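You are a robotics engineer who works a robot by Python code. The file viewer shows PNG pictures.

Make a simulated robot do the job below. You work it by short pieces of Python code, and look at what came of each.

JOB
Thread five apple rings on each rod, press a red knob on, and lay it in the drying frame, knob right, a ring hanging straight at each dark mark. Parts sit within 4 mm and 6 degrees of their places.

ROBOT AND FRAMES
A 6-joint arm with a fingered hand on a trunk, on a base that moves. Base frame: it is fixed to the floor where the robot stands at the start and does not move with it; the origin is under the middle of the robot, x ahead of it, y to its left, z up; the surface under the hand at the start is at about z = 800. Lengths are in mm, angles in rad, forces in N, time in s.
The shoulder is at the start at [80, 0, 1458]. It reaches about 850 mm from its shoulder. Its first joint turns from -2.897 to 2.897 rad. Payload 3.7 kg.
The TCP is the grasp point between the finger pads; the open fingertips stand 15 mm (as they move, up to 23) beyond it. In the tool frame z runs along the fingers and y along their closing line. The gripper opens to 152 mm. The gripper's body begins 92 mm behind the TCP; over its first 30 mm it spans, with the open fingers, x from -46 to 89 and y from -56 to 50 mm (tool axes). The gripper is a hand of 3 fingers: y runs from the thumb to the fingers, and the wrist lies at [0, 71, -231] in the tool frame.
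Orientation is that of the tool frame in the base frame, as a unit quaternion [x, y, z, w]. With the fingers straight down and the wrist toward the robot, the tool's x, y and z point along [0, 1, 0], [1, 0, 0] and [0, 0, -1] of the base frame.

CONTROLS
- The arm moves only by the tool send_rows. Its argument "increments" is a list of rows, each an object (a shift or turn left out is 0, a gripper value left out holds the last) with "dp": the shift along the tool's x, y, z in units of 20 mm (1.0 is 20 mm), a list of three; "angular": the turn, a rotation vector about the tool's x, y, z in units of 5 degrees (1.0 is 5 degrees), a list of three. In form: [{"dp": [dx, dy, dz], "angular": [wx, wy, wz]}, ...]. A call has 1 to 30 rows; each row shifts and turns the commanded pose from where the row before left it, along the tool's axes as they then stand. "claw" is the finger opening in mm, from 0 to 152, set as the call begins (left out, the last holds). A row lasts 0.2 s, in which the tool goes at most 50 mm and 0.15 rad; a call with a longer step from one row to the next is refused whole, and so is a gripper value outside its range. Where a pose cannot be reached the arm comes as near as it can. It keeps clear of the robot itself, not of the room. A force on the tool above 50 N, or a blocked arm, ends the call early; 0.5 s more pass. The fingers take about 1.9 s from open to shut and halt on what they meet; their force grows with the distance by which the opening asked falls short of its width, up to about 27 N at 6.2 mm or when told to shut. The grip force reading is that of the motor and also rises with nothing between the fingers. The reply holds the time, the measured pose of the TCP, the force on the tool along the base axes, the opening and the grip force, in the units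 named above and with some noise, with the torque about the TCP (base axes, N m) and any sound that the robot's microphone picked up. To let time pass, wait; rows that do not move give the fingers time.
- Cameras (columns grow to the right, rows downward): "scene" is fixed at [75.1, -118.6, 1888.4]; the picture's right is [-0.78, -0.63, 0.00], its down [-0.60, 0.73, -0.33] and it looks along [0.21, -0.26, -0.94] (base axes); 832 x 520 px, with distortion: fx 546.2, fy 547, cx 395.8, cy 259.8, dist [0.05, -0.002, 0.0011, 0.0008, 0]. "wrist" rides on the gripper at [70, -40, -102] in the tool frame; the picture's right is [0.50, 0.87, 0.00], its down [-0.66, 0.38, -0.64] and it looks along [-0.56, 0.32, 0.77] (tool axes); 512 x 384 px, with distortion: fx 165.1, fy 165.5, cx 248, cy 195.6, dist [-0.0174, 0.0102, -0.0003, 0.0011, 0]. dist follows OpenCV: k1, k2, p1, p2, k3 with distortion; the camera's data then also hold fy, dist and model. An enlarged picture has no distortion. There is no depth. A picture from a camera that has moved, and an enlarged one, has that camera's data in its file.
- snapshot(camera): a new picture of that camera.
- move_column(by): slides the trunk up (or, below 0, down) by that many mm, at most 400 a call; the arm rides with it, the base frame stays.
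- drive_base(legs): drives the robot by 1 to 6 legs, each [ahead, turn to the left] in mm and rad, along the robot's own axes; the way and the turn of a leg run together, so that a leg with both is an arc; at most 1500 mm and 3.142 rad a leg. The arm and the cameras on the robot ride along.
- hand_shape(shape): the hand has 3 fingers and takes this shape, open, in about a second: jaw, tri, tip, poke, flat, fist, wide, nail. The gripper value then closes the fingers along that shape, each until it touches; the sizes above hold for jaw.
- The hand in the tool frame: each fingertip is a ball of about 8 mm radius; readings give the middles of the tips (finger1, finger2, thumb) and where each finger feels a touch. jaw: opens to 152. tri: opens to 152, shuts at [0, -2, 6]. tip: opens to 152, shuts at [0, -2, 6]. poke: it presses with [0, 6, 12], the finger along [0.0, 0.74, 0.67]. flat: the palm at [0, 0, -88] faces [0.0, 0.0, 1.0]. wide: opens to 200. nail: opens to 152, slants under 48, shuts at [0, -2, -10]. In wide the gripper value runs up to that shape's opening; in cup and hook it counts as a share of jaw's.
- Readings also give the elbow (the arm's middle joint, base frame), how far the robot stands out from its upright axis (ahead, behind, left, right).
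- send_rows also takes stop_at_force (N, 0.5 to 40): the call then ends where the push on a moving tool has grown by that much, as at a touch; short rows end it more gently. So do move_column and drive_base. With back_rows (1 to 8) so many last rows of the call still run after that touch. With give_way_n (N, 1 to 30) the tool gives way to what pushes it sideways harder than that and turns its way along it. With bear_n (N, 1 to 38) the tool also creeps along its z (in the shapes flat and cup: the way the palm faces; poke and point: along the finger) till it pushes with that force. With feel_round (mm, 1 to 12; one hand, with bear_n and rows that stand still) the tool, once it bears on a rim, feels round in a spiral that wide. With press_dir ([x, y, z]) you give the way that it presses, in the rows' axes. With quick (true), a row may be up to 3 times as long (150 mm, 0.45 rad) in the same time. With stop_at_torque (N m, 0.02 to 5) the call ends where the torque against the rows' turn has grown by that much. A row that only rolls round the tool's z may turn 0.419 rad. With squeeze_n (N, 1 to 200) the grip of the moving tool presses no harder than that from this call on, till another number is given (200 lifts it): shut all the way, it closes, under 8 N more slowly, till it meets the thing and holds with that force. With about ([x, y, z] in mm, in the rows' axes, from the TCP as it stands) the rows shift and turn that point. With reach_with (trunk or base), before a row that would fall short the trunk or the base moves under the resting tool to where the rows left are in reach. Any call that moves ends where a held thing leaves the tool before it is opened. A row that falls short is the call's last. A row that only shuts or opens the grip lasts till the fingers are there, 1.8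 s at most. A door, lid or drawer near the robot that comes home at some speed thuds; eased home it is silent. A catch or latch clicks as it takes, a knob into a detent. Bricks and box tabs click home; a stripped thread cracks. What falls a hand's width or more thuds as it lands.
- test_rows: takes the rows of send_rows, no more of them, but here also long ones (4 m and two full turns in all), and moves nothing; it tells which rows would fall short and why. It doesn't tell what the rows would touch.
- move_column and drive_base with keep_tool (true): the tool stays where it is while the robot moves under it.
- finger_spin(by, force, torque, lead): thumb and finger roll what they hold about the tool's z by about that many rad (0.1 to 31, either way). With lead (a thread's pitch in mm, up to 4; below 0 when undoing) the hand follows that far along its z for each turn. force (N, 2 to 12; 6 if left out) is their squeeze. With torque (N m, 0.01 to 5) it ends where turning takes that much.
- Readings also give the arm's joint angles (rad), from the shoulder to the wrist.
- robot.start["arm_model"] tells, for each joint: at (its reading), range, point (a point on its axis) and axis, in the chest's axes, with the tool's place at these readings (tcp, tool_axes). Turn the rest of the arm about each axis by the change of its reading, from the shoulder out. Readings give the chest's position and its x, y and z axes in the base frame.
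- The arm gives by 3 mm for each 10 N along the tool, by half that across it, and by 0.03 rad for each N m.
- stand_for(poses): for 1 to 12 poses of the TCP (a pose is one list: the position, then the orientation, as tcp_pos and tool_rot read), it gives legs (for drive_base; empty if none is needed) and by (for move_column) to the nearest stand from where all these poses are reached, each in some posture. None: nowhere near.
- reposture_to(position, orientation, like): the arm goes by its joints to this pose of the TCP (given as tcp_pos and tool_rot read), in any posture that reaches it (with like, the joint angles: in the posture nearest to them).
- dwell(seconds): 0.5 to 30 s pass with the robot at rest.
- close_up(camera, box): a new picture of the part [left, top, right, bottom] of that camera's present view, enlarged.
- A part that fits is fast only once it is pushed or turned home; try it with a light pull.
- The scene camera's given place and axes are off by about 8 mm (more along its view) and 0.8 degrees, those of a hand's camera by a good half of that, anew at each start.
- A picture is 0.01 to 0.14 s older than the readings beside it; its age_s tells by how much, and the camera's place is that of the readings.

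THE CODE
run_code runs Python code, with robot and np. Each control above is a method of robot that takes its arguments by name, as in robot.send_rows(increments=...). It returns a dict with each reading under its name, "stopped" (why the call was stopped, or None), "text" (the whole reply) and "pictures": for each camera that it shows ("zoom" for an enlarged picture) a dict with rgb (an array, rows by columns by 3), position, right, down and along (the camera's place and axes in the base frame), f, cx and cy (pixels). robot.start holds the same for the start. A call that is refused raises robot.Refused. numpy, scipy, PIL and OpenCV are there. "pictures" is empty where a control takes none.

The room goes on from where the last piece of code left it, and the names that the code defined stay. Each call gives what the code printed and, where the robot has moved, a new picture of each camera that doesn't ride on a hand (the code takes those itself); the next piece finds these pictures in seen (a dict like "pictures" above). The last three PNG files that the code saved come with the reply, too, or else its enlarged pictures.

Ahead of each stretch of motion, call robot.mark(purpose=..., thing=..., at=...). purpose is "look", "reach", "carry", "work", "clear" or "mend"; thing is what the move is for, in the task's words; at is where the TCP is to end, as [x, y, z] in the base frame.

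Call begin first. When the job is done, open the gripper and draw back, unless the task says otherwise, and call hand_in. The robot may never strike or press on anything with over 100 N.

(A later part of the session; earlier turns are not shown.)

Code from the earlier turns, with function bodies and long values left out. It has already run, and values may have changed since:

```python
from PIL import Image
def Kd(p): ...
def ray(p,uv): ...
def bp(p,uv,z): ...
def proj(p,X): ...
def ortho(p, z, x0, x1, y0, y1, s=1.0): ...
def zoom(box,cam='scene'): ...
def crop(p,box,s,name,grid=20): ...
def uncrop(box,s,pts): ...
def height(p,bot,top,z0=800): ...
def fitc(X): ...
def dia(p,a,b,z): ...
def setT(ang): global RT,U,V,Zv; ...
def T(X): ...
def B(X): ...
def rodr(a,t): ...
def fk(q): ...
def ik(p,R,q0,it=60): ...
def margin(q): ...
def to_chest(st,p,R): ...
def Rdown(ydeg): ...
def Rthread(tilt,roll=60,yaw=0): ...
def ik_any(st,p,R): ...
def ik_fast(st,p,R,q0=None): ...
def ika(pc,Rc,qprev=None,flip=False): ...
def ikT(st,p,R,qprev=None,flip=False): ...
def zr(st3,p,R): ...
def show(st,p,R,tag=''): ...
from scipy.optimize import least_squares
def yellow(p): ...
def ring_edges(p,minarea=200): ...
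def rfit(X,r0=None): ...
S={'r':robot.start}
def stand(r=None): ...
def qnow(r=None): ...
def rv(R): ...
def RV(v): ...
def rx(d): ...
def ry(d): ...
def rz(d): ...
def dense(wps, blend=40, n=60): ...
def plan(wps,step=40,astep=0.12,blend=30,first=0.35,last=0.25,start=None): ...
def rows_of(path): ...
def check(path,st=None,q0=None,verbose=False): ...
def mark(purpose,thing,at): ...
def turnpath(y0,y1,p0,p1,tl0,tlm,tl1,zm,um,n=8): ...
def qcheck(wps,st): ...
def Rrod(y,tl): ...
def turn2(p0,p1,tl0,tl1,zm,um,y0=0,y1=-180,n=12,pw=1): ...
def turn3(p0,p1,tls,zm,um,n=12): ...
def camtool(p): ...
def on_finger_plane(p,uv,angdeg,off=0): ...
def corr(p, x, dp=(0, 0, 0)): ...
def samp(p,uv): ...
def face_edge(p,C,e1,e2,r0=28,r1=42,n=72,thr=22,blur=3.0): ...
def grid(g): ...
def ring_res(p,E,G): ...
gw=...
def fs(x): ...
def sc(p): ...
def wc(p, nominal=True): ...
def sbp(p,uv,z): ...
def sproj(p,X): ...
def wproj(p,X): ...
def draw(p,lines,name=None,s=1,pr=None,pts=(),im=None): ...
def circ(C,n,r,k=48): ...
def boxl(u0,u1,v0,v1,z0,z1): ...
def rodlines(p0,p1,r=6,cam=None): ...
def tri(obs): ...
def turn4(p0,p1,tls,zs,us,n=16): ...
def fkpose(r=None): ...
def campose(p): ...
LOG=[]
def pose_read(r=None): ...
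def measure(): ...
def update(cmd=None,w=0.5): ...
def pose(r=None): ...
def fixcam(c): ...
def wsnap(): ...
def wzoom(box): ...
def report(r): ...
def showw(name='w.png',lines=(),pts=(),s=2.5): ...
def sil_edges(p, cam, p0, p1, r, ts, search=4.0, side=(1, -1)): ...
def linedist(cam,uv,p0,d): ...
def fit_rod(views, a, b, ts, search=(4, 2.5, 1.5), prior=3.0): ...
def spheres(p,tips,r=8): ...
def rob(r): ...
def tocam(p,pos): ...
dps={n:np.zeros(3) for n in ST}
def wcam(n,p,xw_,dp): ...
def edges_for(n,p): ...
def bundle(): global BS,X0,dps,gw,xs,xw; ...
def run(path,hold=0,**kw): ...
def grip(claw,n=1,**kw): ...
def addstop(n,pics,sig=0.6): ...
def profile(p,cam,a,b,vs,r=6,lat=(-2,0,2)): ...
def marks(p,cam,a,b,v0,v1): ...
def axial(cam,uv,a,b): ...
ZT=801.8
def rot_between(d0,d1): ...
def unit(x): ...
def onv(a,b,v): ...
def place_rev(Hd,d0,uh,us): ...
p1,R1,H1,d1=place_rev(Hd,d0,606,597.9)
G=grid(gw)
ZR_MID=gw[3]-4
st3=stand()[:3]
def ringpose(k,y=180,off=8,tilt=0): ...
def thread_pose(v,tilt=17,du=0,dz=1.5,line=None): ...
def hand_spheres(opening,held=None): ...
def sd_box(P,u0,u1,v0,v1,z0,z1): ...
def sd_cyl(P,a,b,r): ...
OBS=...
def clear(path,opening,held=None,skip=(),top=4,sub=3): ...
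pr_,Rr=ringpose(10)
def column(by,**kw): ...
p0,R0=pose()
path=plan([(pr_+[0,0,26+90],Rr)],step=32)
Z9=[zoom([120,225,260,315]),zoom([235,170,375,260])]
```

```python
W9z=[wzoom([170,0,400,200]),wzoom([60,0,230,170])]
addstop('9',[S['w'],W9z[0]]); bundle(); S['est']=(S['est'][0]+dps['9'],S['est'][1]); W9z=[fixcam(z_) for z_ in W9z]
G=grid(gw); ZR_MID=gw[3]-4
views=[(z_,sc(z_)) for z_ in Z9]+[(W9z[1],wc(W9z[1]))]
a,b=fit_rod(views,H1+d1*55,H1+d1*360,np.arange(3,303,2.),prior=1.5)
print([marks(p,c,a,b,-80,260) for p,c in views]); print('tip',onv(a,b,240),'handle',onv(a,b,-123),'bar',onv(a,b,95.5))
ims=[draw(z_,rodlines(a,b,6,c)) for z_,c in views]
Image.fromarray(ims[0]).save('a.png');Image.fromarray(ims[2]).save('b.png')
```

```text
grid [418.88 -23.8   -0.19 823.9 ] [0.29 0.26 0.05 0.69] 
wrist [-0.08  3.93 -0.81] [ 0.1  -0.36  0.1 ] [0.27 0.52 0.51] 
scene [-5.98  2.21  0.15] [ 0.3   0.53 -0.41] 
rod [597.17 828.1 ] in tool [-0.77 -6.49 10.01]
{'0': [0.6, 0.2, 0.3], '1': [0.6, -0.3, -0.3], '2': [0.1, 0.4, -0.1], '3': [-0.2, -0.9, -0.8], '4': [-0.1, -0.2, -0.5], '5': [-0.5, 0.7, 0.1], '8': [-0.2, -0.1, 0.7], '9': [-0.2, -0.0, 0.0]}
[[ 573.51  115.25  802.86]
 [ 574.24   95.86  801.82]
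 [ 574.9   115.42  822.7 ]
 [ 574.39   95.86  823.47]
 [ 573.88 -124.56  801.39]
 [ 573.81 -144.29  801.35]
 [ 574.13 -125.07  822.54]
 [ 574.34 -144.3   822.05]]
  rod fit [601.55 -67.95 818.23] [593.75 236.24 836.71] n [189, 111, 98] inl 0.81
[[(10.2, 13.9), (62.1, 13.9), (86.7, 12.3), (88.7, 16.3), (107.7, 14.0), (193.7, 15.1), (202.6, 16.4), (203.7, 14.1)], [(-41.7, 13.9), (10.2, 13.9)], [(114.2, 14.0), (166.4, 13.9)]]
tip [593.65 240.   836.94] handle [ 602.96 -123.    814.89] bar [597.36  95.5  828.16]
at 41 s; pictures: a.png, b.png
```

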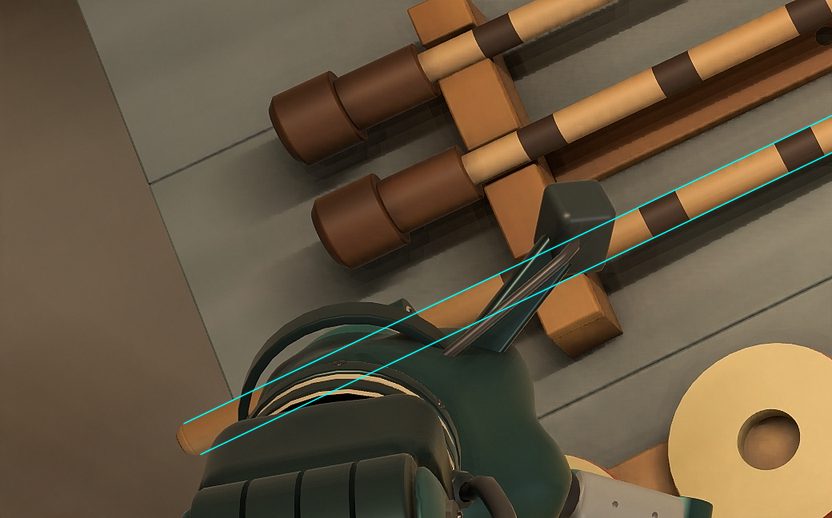

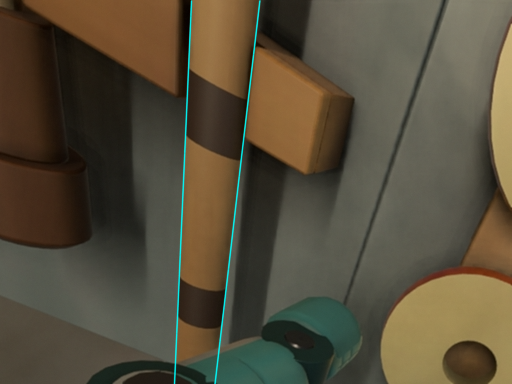

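```python
ROD=(onv(a,b,-123.8),onv(a,b,239.5)); OBS['work']=('c',*ROD,6); ZT=801.2
pr_,Rr=ringpose(10)
path=plan([(pr_,Rr)],step=14); clear(path,96)
r=run(path,stop_at_force=5)
if not r['stopped']:
    r=grip(58,squeeze_n=6)
showw()
```

```text
clear [('ring10', (3.5, 3, 12)), ('ring11', (7.2, 4, 0)), ('slat2', (7.2, 4, 0)), ('table', (8.1, 4, 0))]
t 42.5 p [496.86 147.92 825.75] z [-0.  0. -1.] y [-1.  0.  0.] F [ 0.09 -0.72 -1.1 ] M [0.06 0.01 0.02] gap 95.8 grip 0.0 stopped None
   err [-1.69  0.    1.01] [ 0.01  0.21 -0.11]
t 43.7 p [496.54 147.8  825.92] z [-0. -0. -1.] y [-1.  0.  0.] F [ 0.42  0.29 -0.7 ] M [-0.   -0.02  0.  ] gap 66.2 grip 6.2 stopped None
   mean force: [-0.09, 0.0, -0.05] | touch: [[31.2, 18.0, 5.5], [-30.2, 16.9, 5.2], [-0.5, -34.0, 6.4]]
   tips [[36.1, 21.3, 5.8], [-36.3, 20.8, 5.4], [-0.8, -39.9, 6.5]]
at 44 s; pictures: scene, w.png
```

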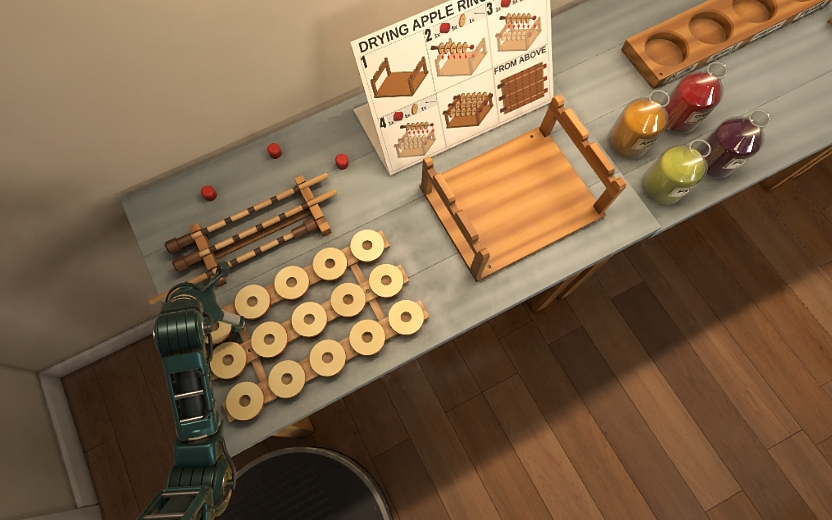

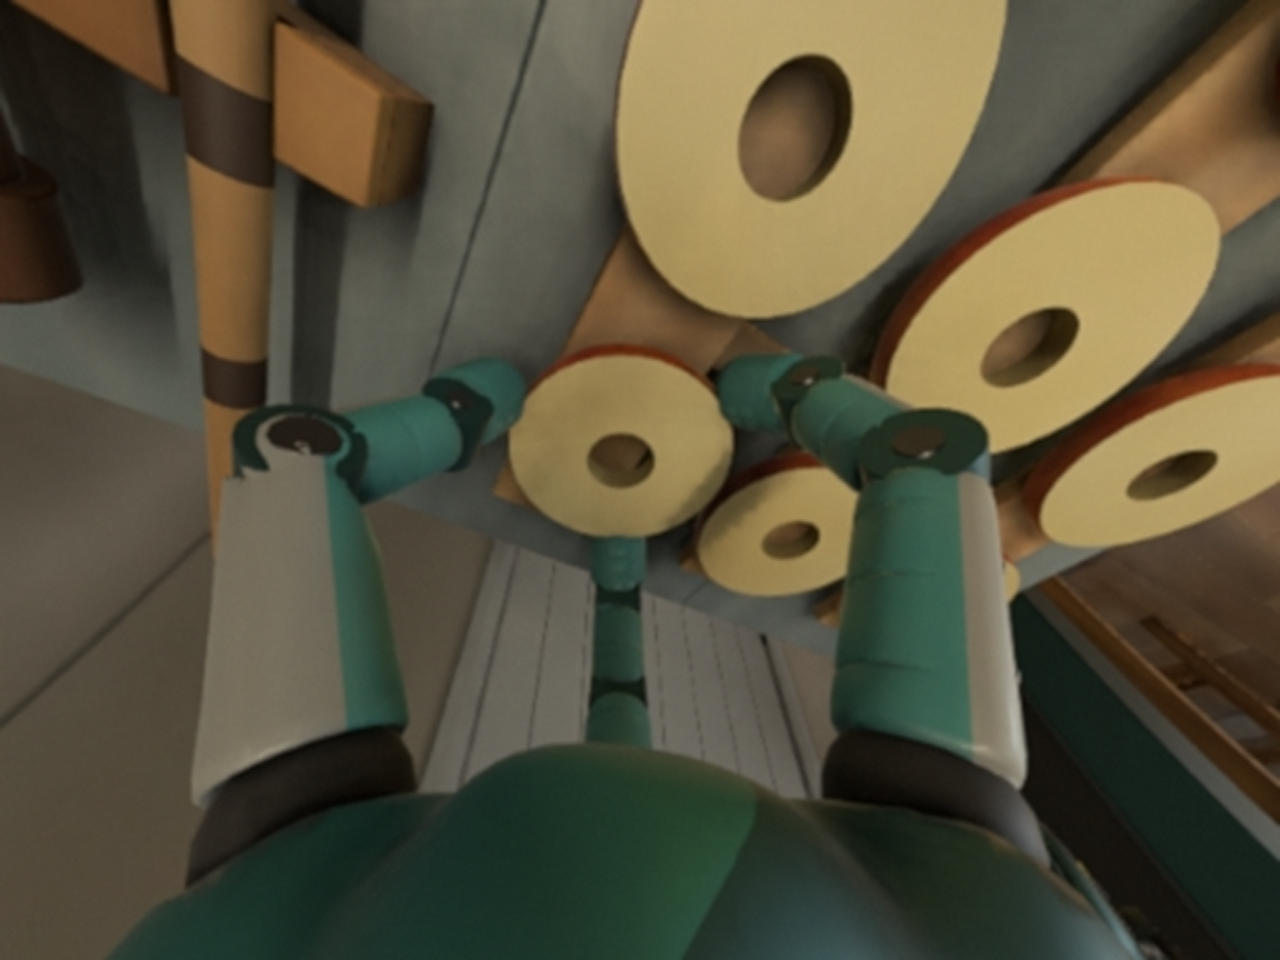

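```python
def ring_in_hand(show=False):
    z_=wzoom([195,130,305,222]); c=wc(z_); t,R=z_['pose']; x=np.array([0,1.,2.,0,0])
    def geom(x):
        Rr=R@RV([x[3],x[4],0]); return t+R@x[:3],Rr
    for it in range(2):
        C,Rr=geom(x)
        eo=face_edge(z_,C,Rr[:,0],Rr[:,1],r0=29,r1=41,blur=4) if False else face_edge(c,C,Rr[:,0],Rr[:,1],r0=29,r1=41,blur=4)
        ei=face_edge(c,C,Rr[:,0],Rr[:,1],r0=17,r1=6,blur=4,n=36)
        def f(x):
            C,Rr=geom(x); o=T(c['position']); out=[]
            for e,r_ in ((eo,34.9),(ei,11.0)):
                if len(e)==0: continue
                v=T(ray(c,e)); X=o+v*(((C-o)@Rr[:,2])/(v@Rr[:,2]))[:,None]; out.append((np.linalg.norm(X-C,axis=1)-r_)/0.2)
            return np.concatenate(out+[(x[:3]-[0,1,2])/3,x[3:]/0.06])
        s=least_squares(f,x,loss='cauchy'); x=s.x
    n=RV([x[3],x[4],0])[:,2]; cen=x[:3]+4*n
    print('  ring in hand',cen,'tilt',np.degrees(x[3:]),'n',len(eo),len(ei),'inl',np.mean(np.abs(s.fun)<1.5).round(2))
    if show:
        C,Rr=geom(x); draw(z_,[circ(C,Rr[:,2],35),circ(C,Rr[:,2],11)],'a.png',2)
    return cen,n
def thread_pose(v,tilt=17,du=0,dz=1.5,cen=(0,1,6)):
    a_,b_=ROD; C=onv(a_,b_,v)+[du,0,dz]; d=unit(b_-a_)
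    R=Rthread(tilt,60,np.degrees(np.arctan2(-d[0],d[1]))); return C-R@np.array(cen,float),R
def slerp(Ra,Rb,t): return Ra@RV(t*rv(Ra.T@Rb))
def carry_path(cen,vpre=256):
    p0,R0=pose(); pe,Re=thread_pose(vpre,cen=cen,dz=0.5)
    w=[(p0+[0,0,32],R0)]
    if p0[1]<60: w.append((np.array([min(p0[0],505),90,885]),slerp(R0,Re,0.2)))
    w+=[(np.array([510,215,885]),slerp(R0,Re,0.55)),(pe+[-14,22,16],slerp(R0,Re,0.95)),(pe,Re)]
    return plan(w,blend=32,step=42,astep=0.13)
cen,n_=ring_in_hand(True)
OBS.pop('ring10',None); OBS['bunch']=('c',[596,125,ZT+35],[594,215,ZT+35],37)
path=carry_path(cen); check(path); clear(path[1:],66,'ring',skip=('bunch',)); clear(path[1:],66,'ring')
ins=plan([thread_pose(186,cen=cen)],step=5,start=path[-1]); check(ins,None,ikT(stand(),*path[-1])); clear(ins,66,skip=('bunch','work')); clear(ins,78,skip=('bunch','work'))
```

```text
ring in hand [0.52 1.43 4.77] tilt [0.22 0.02] n 72 36 inl 0.81
rows 14 margin 0.18 at (1, [25, 18, 115, 16, -95, 162]) elbow z 916 min elbow bend 1.19 max dq 0.17 end q [-23.  28.  68. -55. -76. 151.]
  clear [('work', (9.0, 8, 12)), ('slat2', (11.1, 0, 6)), ('ring5', (11.3, 0, 26)), ('ring11', (15.9, 0, 0))]
  clear [('bunch', (-0.3, 0, 13)), ('work', (9.0, 8, 12)), ('slat2', (11.1, 0, 6)), ('ring5', (11.3, 0, 26))]
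rows 17 margin 0.36 at (1, [-22, 28, 68, -55, -76, 151]) elbow z 936 min elbow bend 1.19 max dq 0.01 end q [-14.  24.  74. -52. -70. 144.]
  clear [('table', (0.1, 16, 7)), ('h2', (11.5, 16, 12)), ('rod2', (15.1, 16, 12)), ('slat2', (19.8, 16, 7))]
  clear [('table', (-2.3, 16, 7)), ('h2', (12.4, 16, 12)), ('rod2', (15.8, 16, 12)), ('slat2', (16.6, 16, 7))]
at 44 s; pictures: a.png
```

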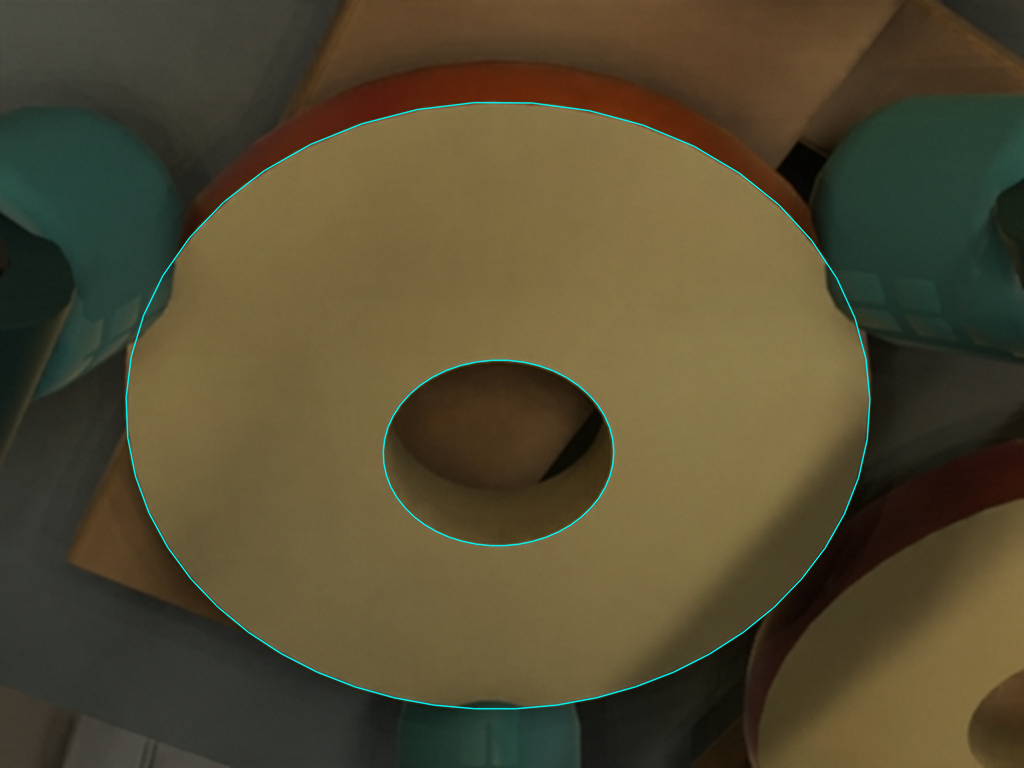

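```python
ZT=800.8; OBS['table']=('b',258,858,-775,228,ZT-30,ZT)
def carry_path(cen,vpre=254):
    p0,R0=pose(); pe,Re=thread_pose(vpre,tilt=12,cen=cen,dz=0.3)
    w=[(p0+[0,0,32],R0)]
    if p0[1]<60: w.append((np.array([min(p0[0],490),90,885]),slerp(R0,Re,0.2)))
    w+=[(np.array([495,220,885]),slerp(R0,Re,0.55)),(pe+[-16,26,16],slerp(R0,Re,0.95)),(pe,Re)]
    return plan(w,blend=32,step=42,astep=0.13)
path=carry_path(cen); check(path); clear(path[1:],66,'ring',skip=('bunch',))
mark('carry','apple ring',thread_pose(188,19,cen=cen)[0])
r=run(path); showw()
cen,n_=ring_in_hand()
Z10=zoom([95,255,235,345]); p,R=pose(); C=p+R@cen
draw(Z10,rodlines(*ROD,6,sc(Z10))+[circ(C+R@n_*4,R@n_,35),circ(C+R@n_*4,R@n_,11)],'a.png',1.5)
```

```text
rows 15 margin 0.18 at (1, [25, 18, 115, 16, -95, 162]) elbow z 916 min elbow bend 1.09 max dq 0.18 end q [-23.  29.  62. -60. -75. 154.]
  clear [('slat2', (10.8, 0, 6)), ('ring5', (11.0, 0, 26)), ('work', (13.7, 9, 12)), ('ring11', (15.8, 0, 0))]
t 47.1 p [593.97 259.42 837.14] z [ 0.03 -0.98 -0.2 ] y [-0.86 -0.13  0.49] F [ 0.05 -0.63  0.1 ] M [ 0.04 -0.01 -0.01] gap 66.3 grip 5.9 stopped None
   touch: [[30.5, 17.9, 6.0], [-29.7, 17.4, 5.7], [0.1, -33.2, 6.6]]
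   err [-0.5   1.43 -2.29] [-0.17 -0.14  0.16]
  ring in hand [0.59 0.92 5.03] tilt [0.23 0.21] n 37 18 inl 0.85
at 47 s; pictures: scene, w.png, a.png
```

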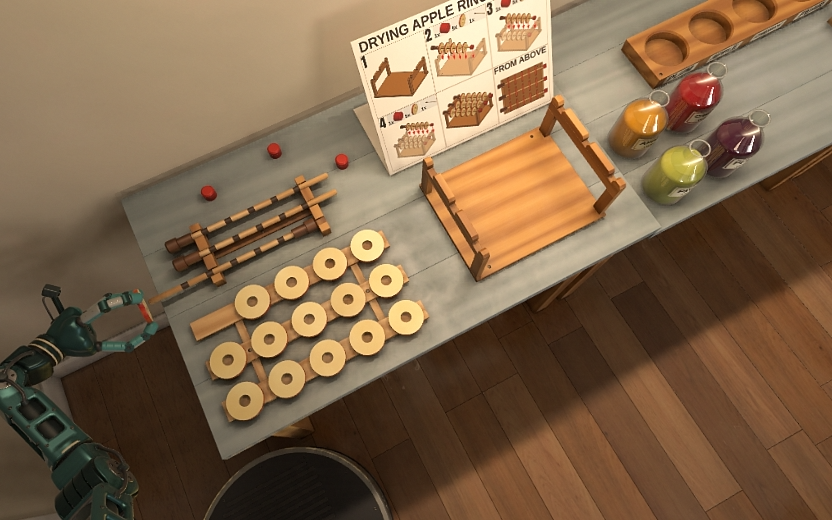

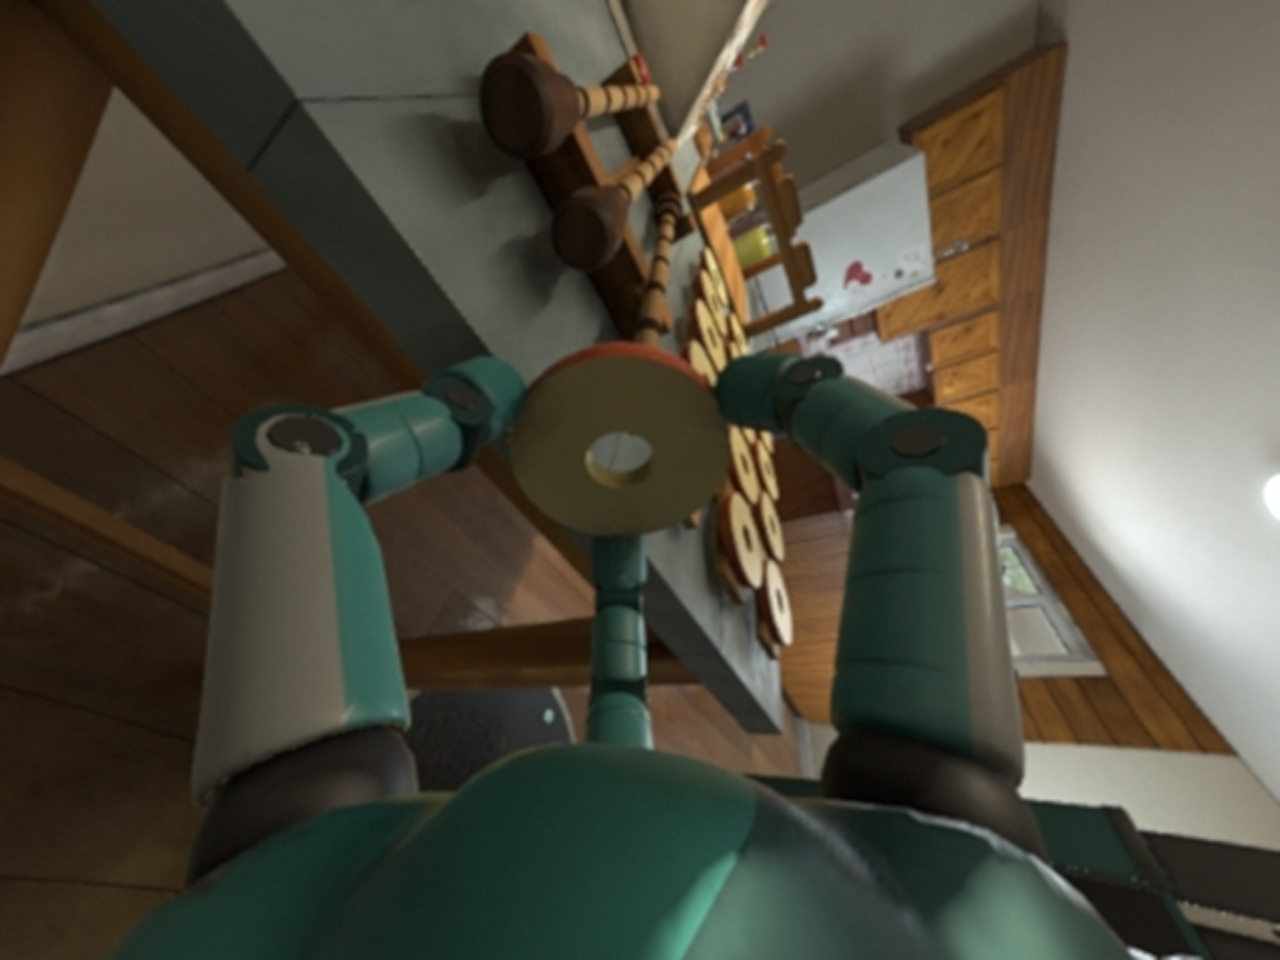

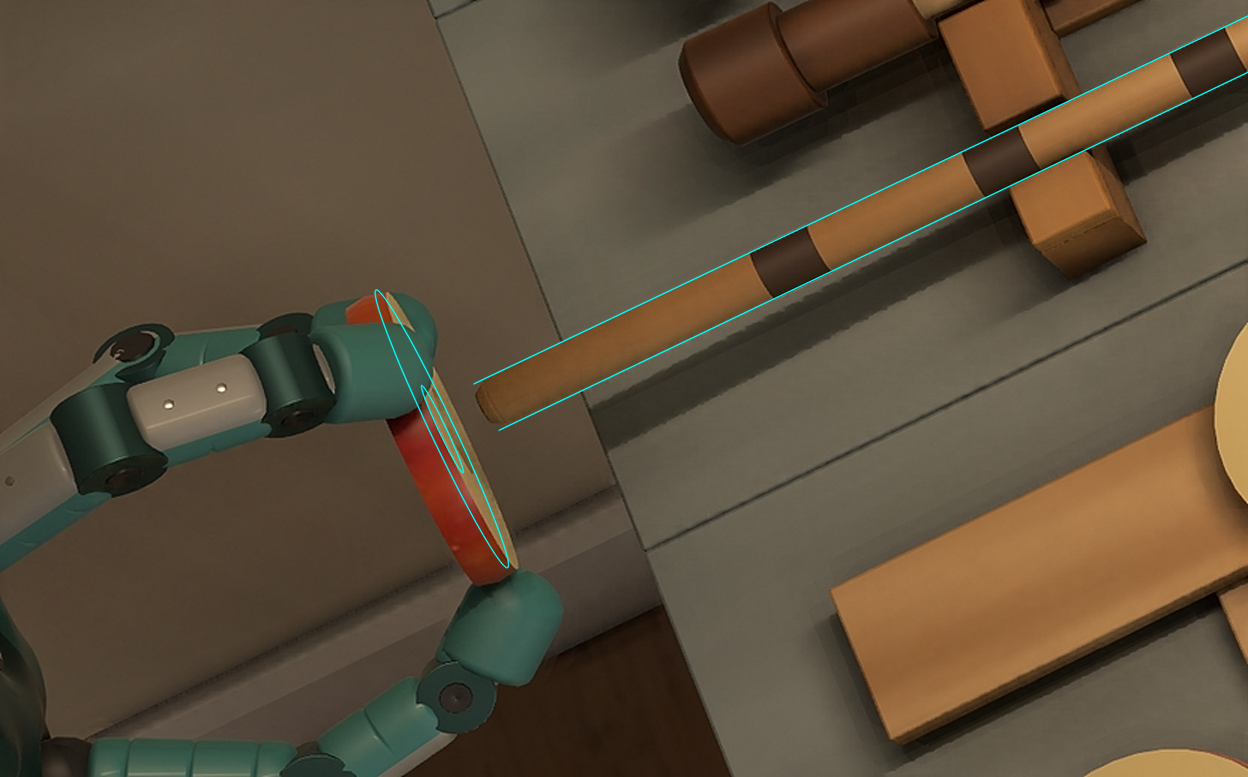

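```python
z_=wzoom([170,0,330,160])
L=rodlines(*ROD,6,wc(z_))+[[[u,227.5+(604-u)*0.004,ZT] for u in np.linspace(300,760,20)]]+[circ([645,169,ZT+27.8],[0,1,0],14),circ([689,169,ZT+27.8],[0,1,0],14)]+boxl(574,713,95.5,115,ZT,ZT+28)
draw(z_,L,'a.png',2.5); print(LOG[-1]['parts'],LOG[-1]['cmd'][0])
```

```text
(array([594.35, 259.95, 835.8 ]), array([594.05, 260.54, 836.45]), array([592.53, 260.56, 834.73])) [594.15 258.93 837.95]
at 47 s; pictures: a.png
```

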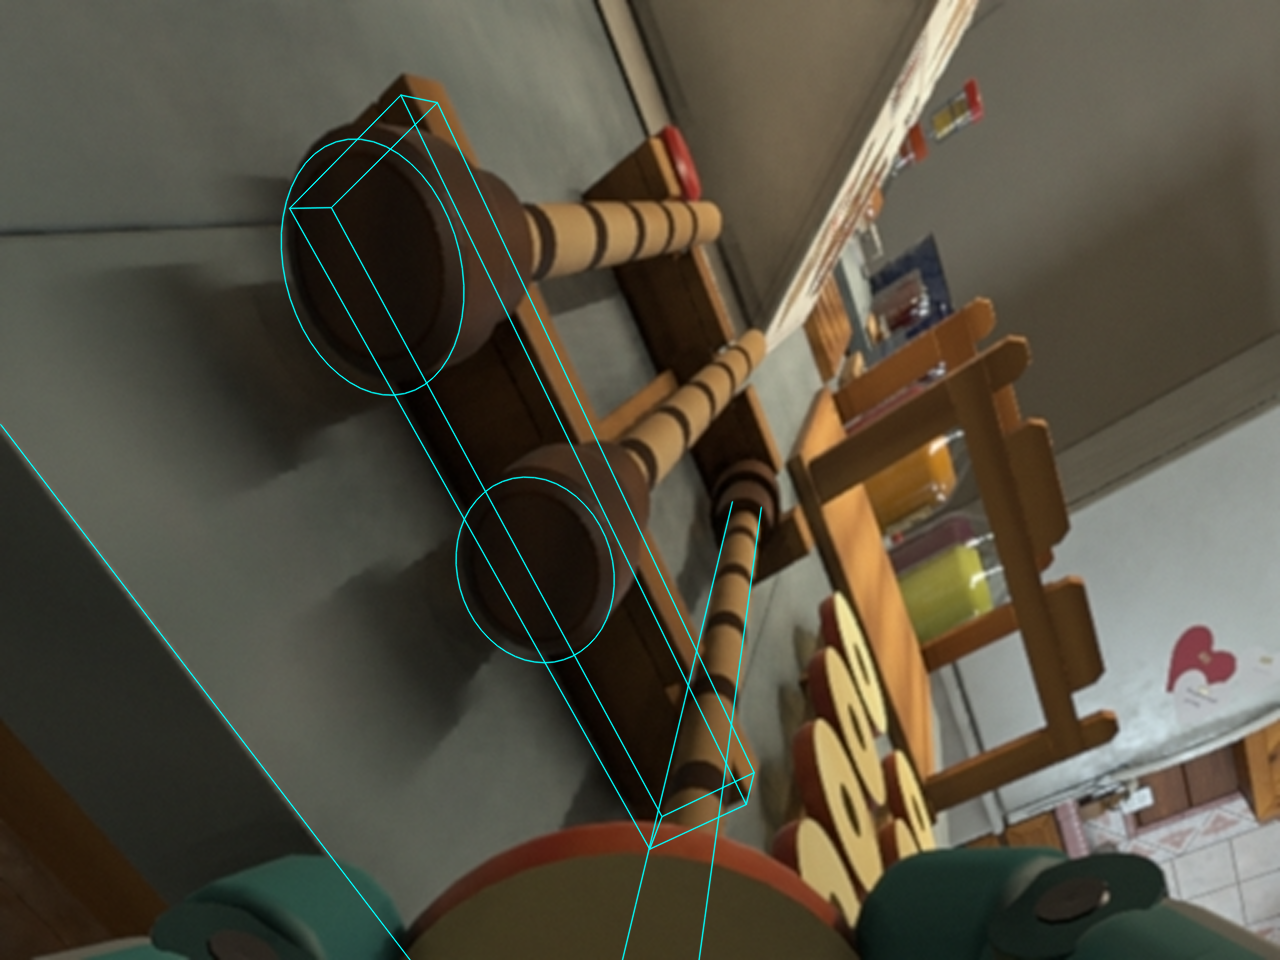

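```python
S['est']=(S['est'][0]+[0,0,-0.6],S['est'][1])
cen=np.array([0.55,1.1,6.0])
def ins_path(cen,vend,du=-1.0,tilt=19):
    return plan([thread_pose(234,13.5,du*0.3,0.9,cen),thread_pose(208,tilt-1,du,2.2,cen),thread_pose(vend,tilt,du,2.5,cen)],step=5,blend=10,first=0.8,last=0.6)
path=ins_path(cen,187); check(path); clear(path,66,skip=('bunch','work')); clear(path,76,skip=('bunch','work'))
mark('work','apple ring',path[-1][0])
r=run(path,stop_at_force=4); showw()
Z10=zoom([110,250,250,340]); Image.fromarray(Z10['rgb']).save('a.png')
```

```text
rows 14 margin 0.31 at (1, [-23, 28, 63, -60, -74, 154]) elbow z 935 min elbow bend 1.08 max dq 0.03 end q [-14.  24.  76. -49. -71. 143.]
  clear [('table', (3.5, 13, 7)), ('h2', (14.1, 13, 12)), ('rod2', (17.2, 13, 12)), ('slat2', (20.4, 13, 7))]
  clear [('table', (1.5, 13, 7)), ('h2', (14.9, 13, 12)), ('rod2', (17.7, 13, 12)), ('slat2', (18.0, 13, 7))]
t 50.4 p [594.65 193.5  837.44] z [ 0.03 -0.95 -0.32] y [-0.86 -0.19  0.47] F [-0.34  0.29 -0.7 ] M [-0.01  0.03 -0.02] gap 66.6 grip 6.2 stopped None
   touch: [[31.3, 18.5, 6.0], [-30.2, 17.4, 5.9], [0.4, -34.5, 6.2]]
   err [0.33 1.37 0.68] [-0.06  0.    0.23]
at 50 s; pictures: scene, w.png, a.png
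```

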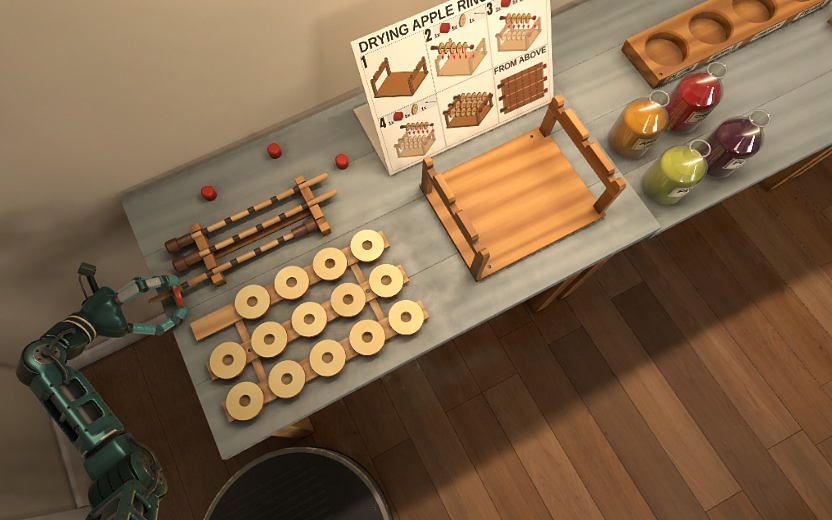

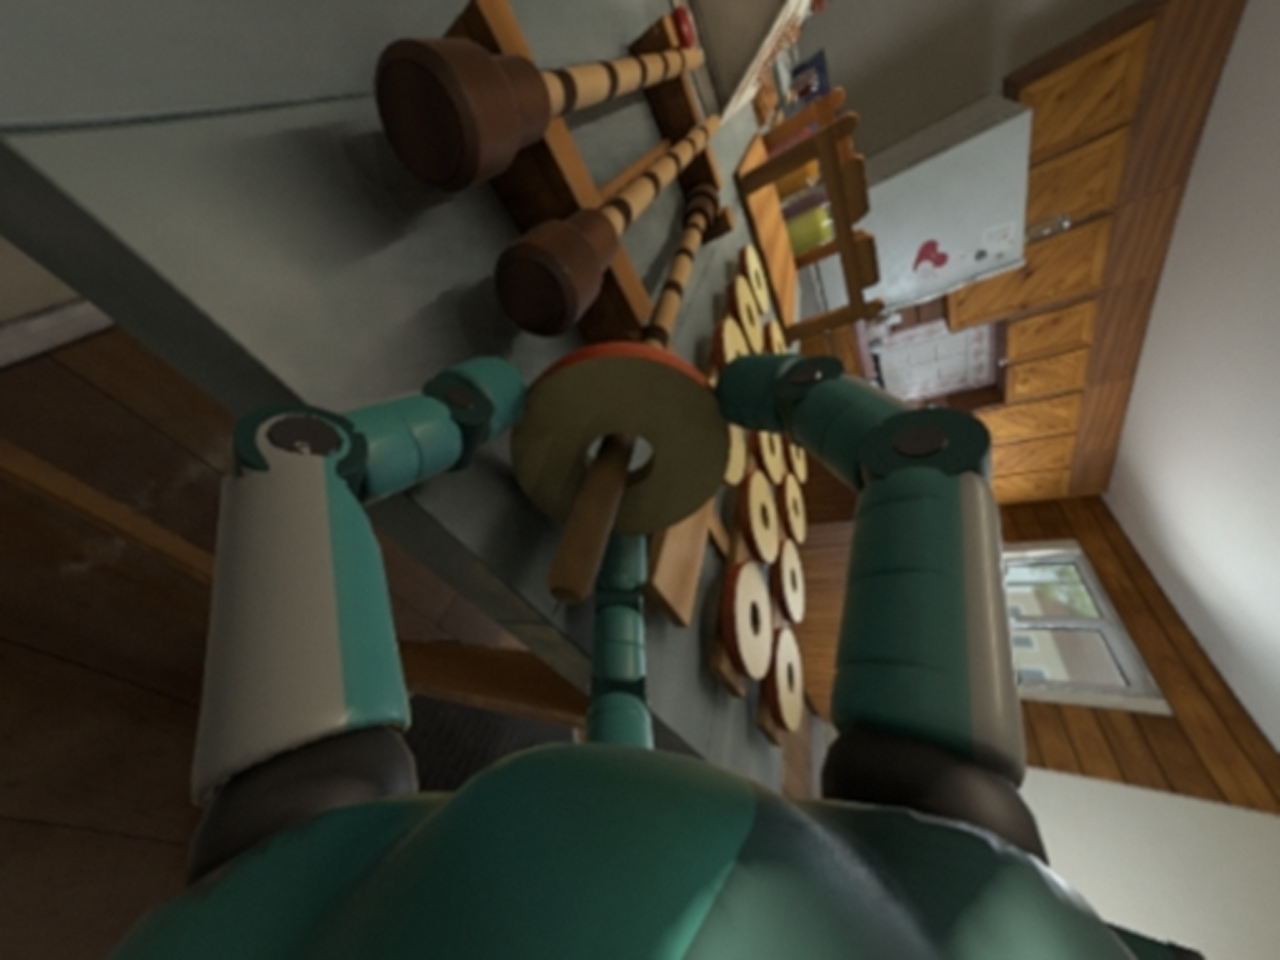

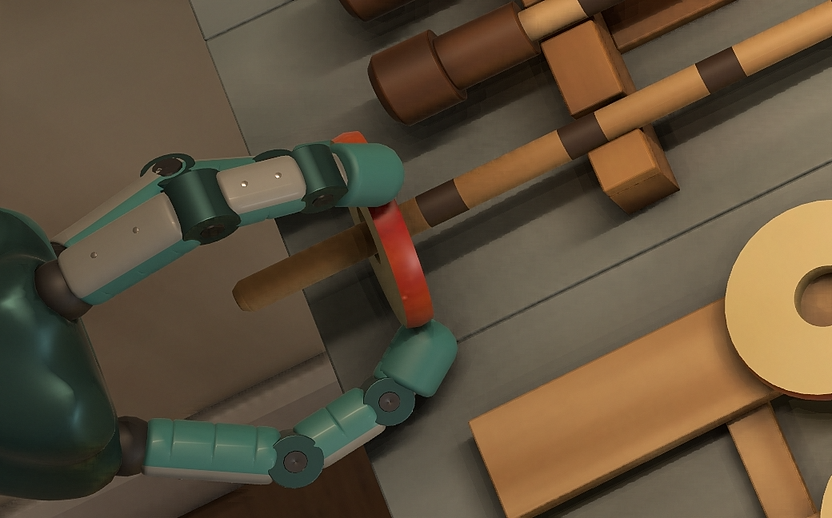

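```python
p0,R0=pose()
mark('clear','apple ring',p0+[0,45,8])
r=grip(77)
Z10=zoom([110,250,250,340]); Image.fromarray(Z10['rgb']).save('a.png'); showw()
```

```text
t 51.6 p [594.7  193.81 837.57] z [ 0.03 -0.95 -0.32] y [-0.86 -0.19  0.47] F [-0.89  0.81  1.6 ] M [0.01 0.01 0.03] gap 75.9 grip 0.1 stopped None
   mean force: [-0.08, -0.19, -0.01]
   tips [[40.3, 22.9, 6.2], [-40.4, 23.8, 5.7], [-0.1, -45.9, 5.7]]
at 52 s; pictures: scene, a.png, w.png
```

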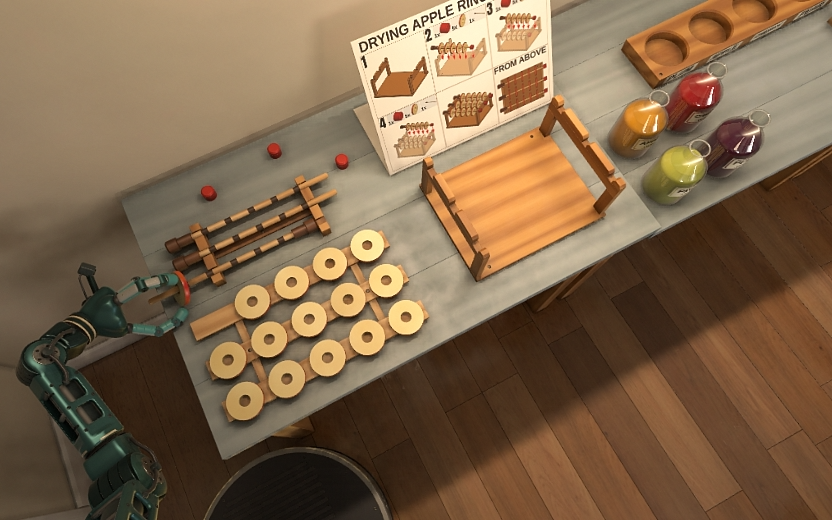

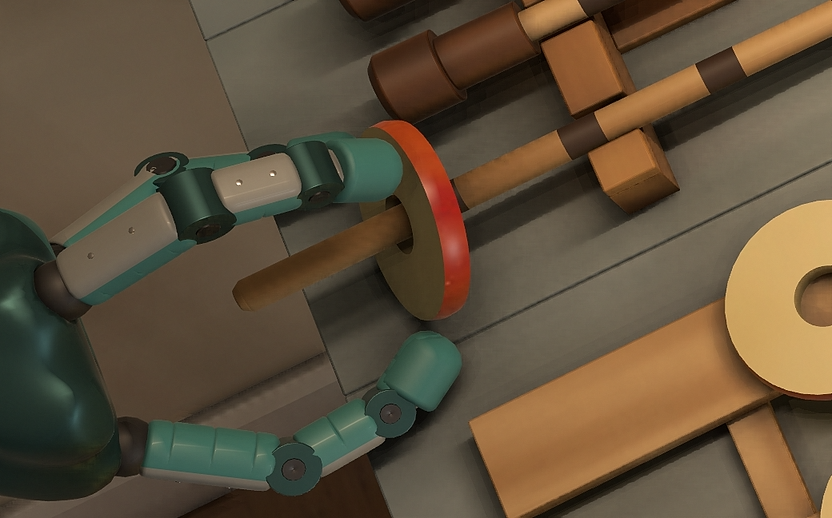

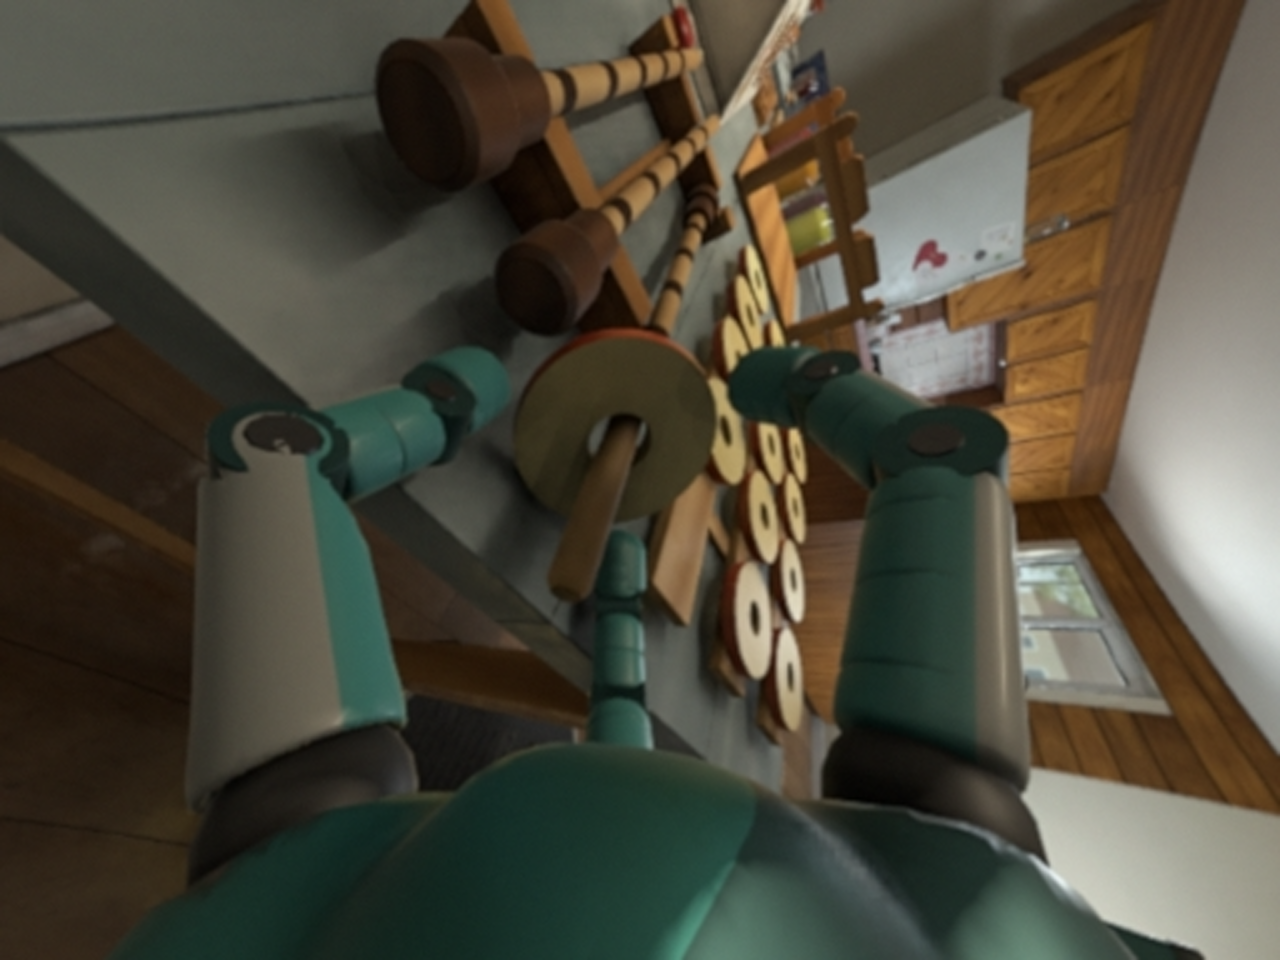

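```python
def edge_any(cam,C,e1,e2,r0,r1,n=48,thr=18,blur=4):
    # like face_edge, with a looser colour test
    H,W_=cam['rgb'].shape[:2]; out=[]
    for a_ in np.arange(n)*2*np.pi/n:
        d=np.cos(a_)*np.array(e1)+np.sin(a_)*np.array(e2); ends=proj(cam,B(np.array([C+d*r0,C+d*r1])))
        if (ends<2).any() or (ends[:,0]>W_-3).any() or (ends[:,1]>H-3).any(): continue
        L=np.linalg.norm(ends[1]-ends[0])
        if L<5: continue
        t=np.linspace(0,1,int(L*4)); uv=ends[0]+np.outer(t,ends[1]-ends[0]); c=samp(cam,uv); c0=c[:4].mean(0)
        if not(0.7<c0[1]/(c0[0]+1)<1.02 and c0[2]/(c0[0]+1)<0.68 and c0[0]>40): continue
        dd=np.linalg.norm(c-c0,axis=1); i=np.argmax(dd>thr)
        if dd[i]<=thr or i<2: continue
        mx=dd[i:i+int(blur*4)].max(); j=np.argmax(dd>mx/2)
        if j<1: continue
        out.append(uv[j])
    return np.array(out).reshape(-1,2)
def fit_ring(cams,C0,n0,its=(9,5,3)):
    # C0: centre of the visible face, n0: normal
    n0=unit(n0); e1=unit(np.cross(n0,[0.2,0.1,1])); F0=np.c_[e1,np.cross(n0,e1),n0]; x=np.zeros(5)
    geom=lambda x:(np.array(C0)+x[:3],F0@RV([x[3],x[4],0]))
    for w in its:
        C,F=geom(x); E=[edge_any(c,C,F[:,0],F[:,1],35-w,35+w) for c in cams]
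        def f(x):
            C,F=geom(x); out=[]
            for c,e in zip(cams,E):
                if len(e)==0: continue
                o=T(c['position']); v=T(ray(c,e)); X=o+v*(((C-o)@F[:,2])/(v@F[:,2]))[:,None]; out.append((np.linalg.norm(X-C,axis=1)-34.9)/0.4)
            return np.concatenate(out+[x[:3]/6,x[3:]/0.15])
        s=least_squares(f,x,loss='cauchy'); x=s.x
    C,F=geom(x); print('  ring face',C,'n',F[:,2],'lean',np.degrees(np.arcsin(F[2,2])).round(1),'yaw',np.degrees(np.arctan2(F[0,2],abs(F[1,2]))).round(1),[len(e) for e in E],np.mean(np.abs(s.fun)<1.5).round(2))
    return C,F[:,2]
z_=wzoom([195,120,305,215])
C,n=fit_ring([wc(z_),sc(Z10)],[595,181,834],[0,0.8,0.6]); print('centre',C-5*n)
Image.fromarray(np.vstack([draw(Z10,[circ(C,n,35),circ(C,n,11)]),np.pad(draw(z_,[circ(C,n,35),circ(C,n,11)]),((0,0),(0,320),(0,0)))])).save('a.png')
```

```text
ring face [594.27 181.78 834.65] n [-0.06  0.84  0.54] lean 32.7 yaw -3.8 [44, 36] 0.98
centre [594.55 177.58 831.95]
at 52 s; pictures: a.png
```

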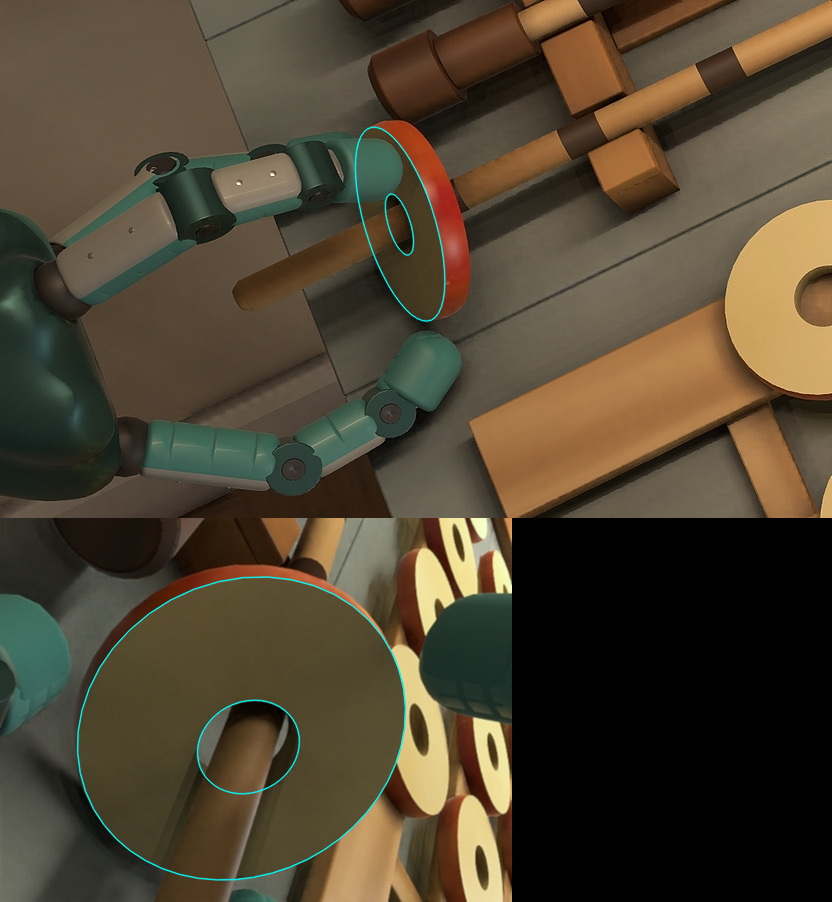

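```python
ZR_MID=gw[3]-5
for k in range(15):
    if f'ring{k}' in OBS: OBS[f'ring{k}']=('c',G[k]-[0,0,10],G[k],35)
for i in range(3): OBS[f'slat{i}']=('b',G[5*i+2][0]-19,G[5*i+2][0]+19,-238,190,ZT,ZT+13)
OBS['bunch']=('c',[596,118,ZT+33],[594.5,203,ZT+33],36)
def ringpose(k,y=180,off=5.5):
    return np.array([G[k][0]-off,G[k][1],ZR_MID+6.0]),Rdown(y)
def back_path(k,y=180,dz=0):
    p0,R0=pose(); pe,Re=ringpose(k,y); pe=pe+[0,0,dz]
    w=[(p0+[-1,34,8],R0),(p0+[-25,52,62],slerp(R0,Re,0.2)),(np.array([min(pe[0],485),205,905]),slerp(R0,Re,0.62))]
    if pe[1]<0: w.append((np.array([min(pe[0],490),60,885+dz]),slerp(R0,Re,0.92)))
    w+=[(pe+[0,0,40],Re),(pe,Re)]
    return plan(w,blend=28,step=42,astep=0.13,last=0.15)
path=back_path(11); check(path); clear(path[2:],84,top=6)
```

```text
rows 15 margin 0.13 at (9, [6, 20, 125, -9, -107, 151]) elbow z 925 min elbow bend 1.33 max dq 0.18 end q [ 36.  23. 102.  22. -91. 151.]
  clear [('ring11', (0.0, 12, 12)), ('slat2', (2.8, 12, 0)), ('ring12', (6.6, 12, 1)), ('table', (8.6, 12, 0)), ('ring5', (16.4, 12, 7)), ('ring7', (16.5, 12, 1))]
at 52 s; pictures: none, as the robot has not moved
```

```python
def look_rod(show='b.png',upd=True):
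    global ROD
    Zs=[zoom([130,235,270,325]),zoom([235,185,375,275])]
    vw=[(z_,sc(z_)) for z_ in Zs]; a_,b_=ROD; x=np.zeros(2)
    mk=lambda x:(a_+[x[0],0,0],b_+[x[1],0,0])
    for s_ in (5,3,1.5):
        E=[sil_edges(p,c,*mk(x),6,np.r_[np.arange(58,215,2.),np.arange(335,360,1.)],s_) for p,c in vw]
        def f(x):
            A_,B_=mk(x); return np.concatenate([(linedist(c,e,A_,unit(B_-A_))-6)/0.2 for (p,c),e in zip(vw,E) if len(e)]+[x/3])
        s=least_squares(f,x,loss='cauchy'); x=s.x
    new=mk(x); m=marks(*vw[1],*new,-60,30)
    print('  rod',*new,'shift',x,[len(e) for e in E],'inl',np.mean(np.abs(s.fun)<1.5).round(2),'marks',m)
    if upd: ROD=new; OBS['work']=('c',*ROD,6)
    if show: draw(Zs[0],rodlines(*new,6,vw[0][1]),show)
    return x
def fetch_ring(k,y=180,path=None,opening=86):
    path=path or back_path(k,y)
    mark('reach','apple ring',path[-1][0])
    r=run(path,claw=opening)
    if r['stopped']: return None
    r=grip(58,squeeze_n=6); OBS.pop(f'ring{k}',None)
    c,n=ring_in_hand(); return c+n
cen=fetch_ring(11); look_rod(); showw(s=2)
```

```text
t 55.0 p [499.1   61.85 825.  ] z [ 0.  0. -1.] y [-1.  0. -0.] F [-0.74  0.45 -0.7 ] M [ 0.    0.02 -0.01] gap 85.8 grip 0.0 stopped None
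   err [-1.64 -0.2   0.28] [ 0.05 -0.2  -0.13]
t 56.0 p [498.72  61.82 824.97] z [ 0. -0. -1.] y [-1.  0. -0.] F [-0.37 -0.16  1.6 ] M [ 0.02 -0.02  0.  ] gap 66.7 grip 5.8 stopped None
   mean force: [-0.17, -0.14, -0.02] | touch: [[28.8, 17.3, 6.2], [-29.7, 16.8, 6.4], [-0.5, -35.1, 6.6]]
   tips [[35.9, 20.3, 6.3], [-35.2, 19.6, 5.5], [0.1, -40.7, 5.6]]
  ring in hand [0.26 0.28 4.32] tilt [-0.04 -0.26] n 72 36 inl 0.79
  rod [ 602.76 -123.8   814.84] [593.74 239.5  836.91] shift [-0.22  0.08] [141, 109] inl 0.82 marks [(-41.6, 13.9), (-17.3, 13.2), (-2.6, 12.4), (-1.3, 14.9)]
at 56 s; pictures: scene, b.png, w.png
```

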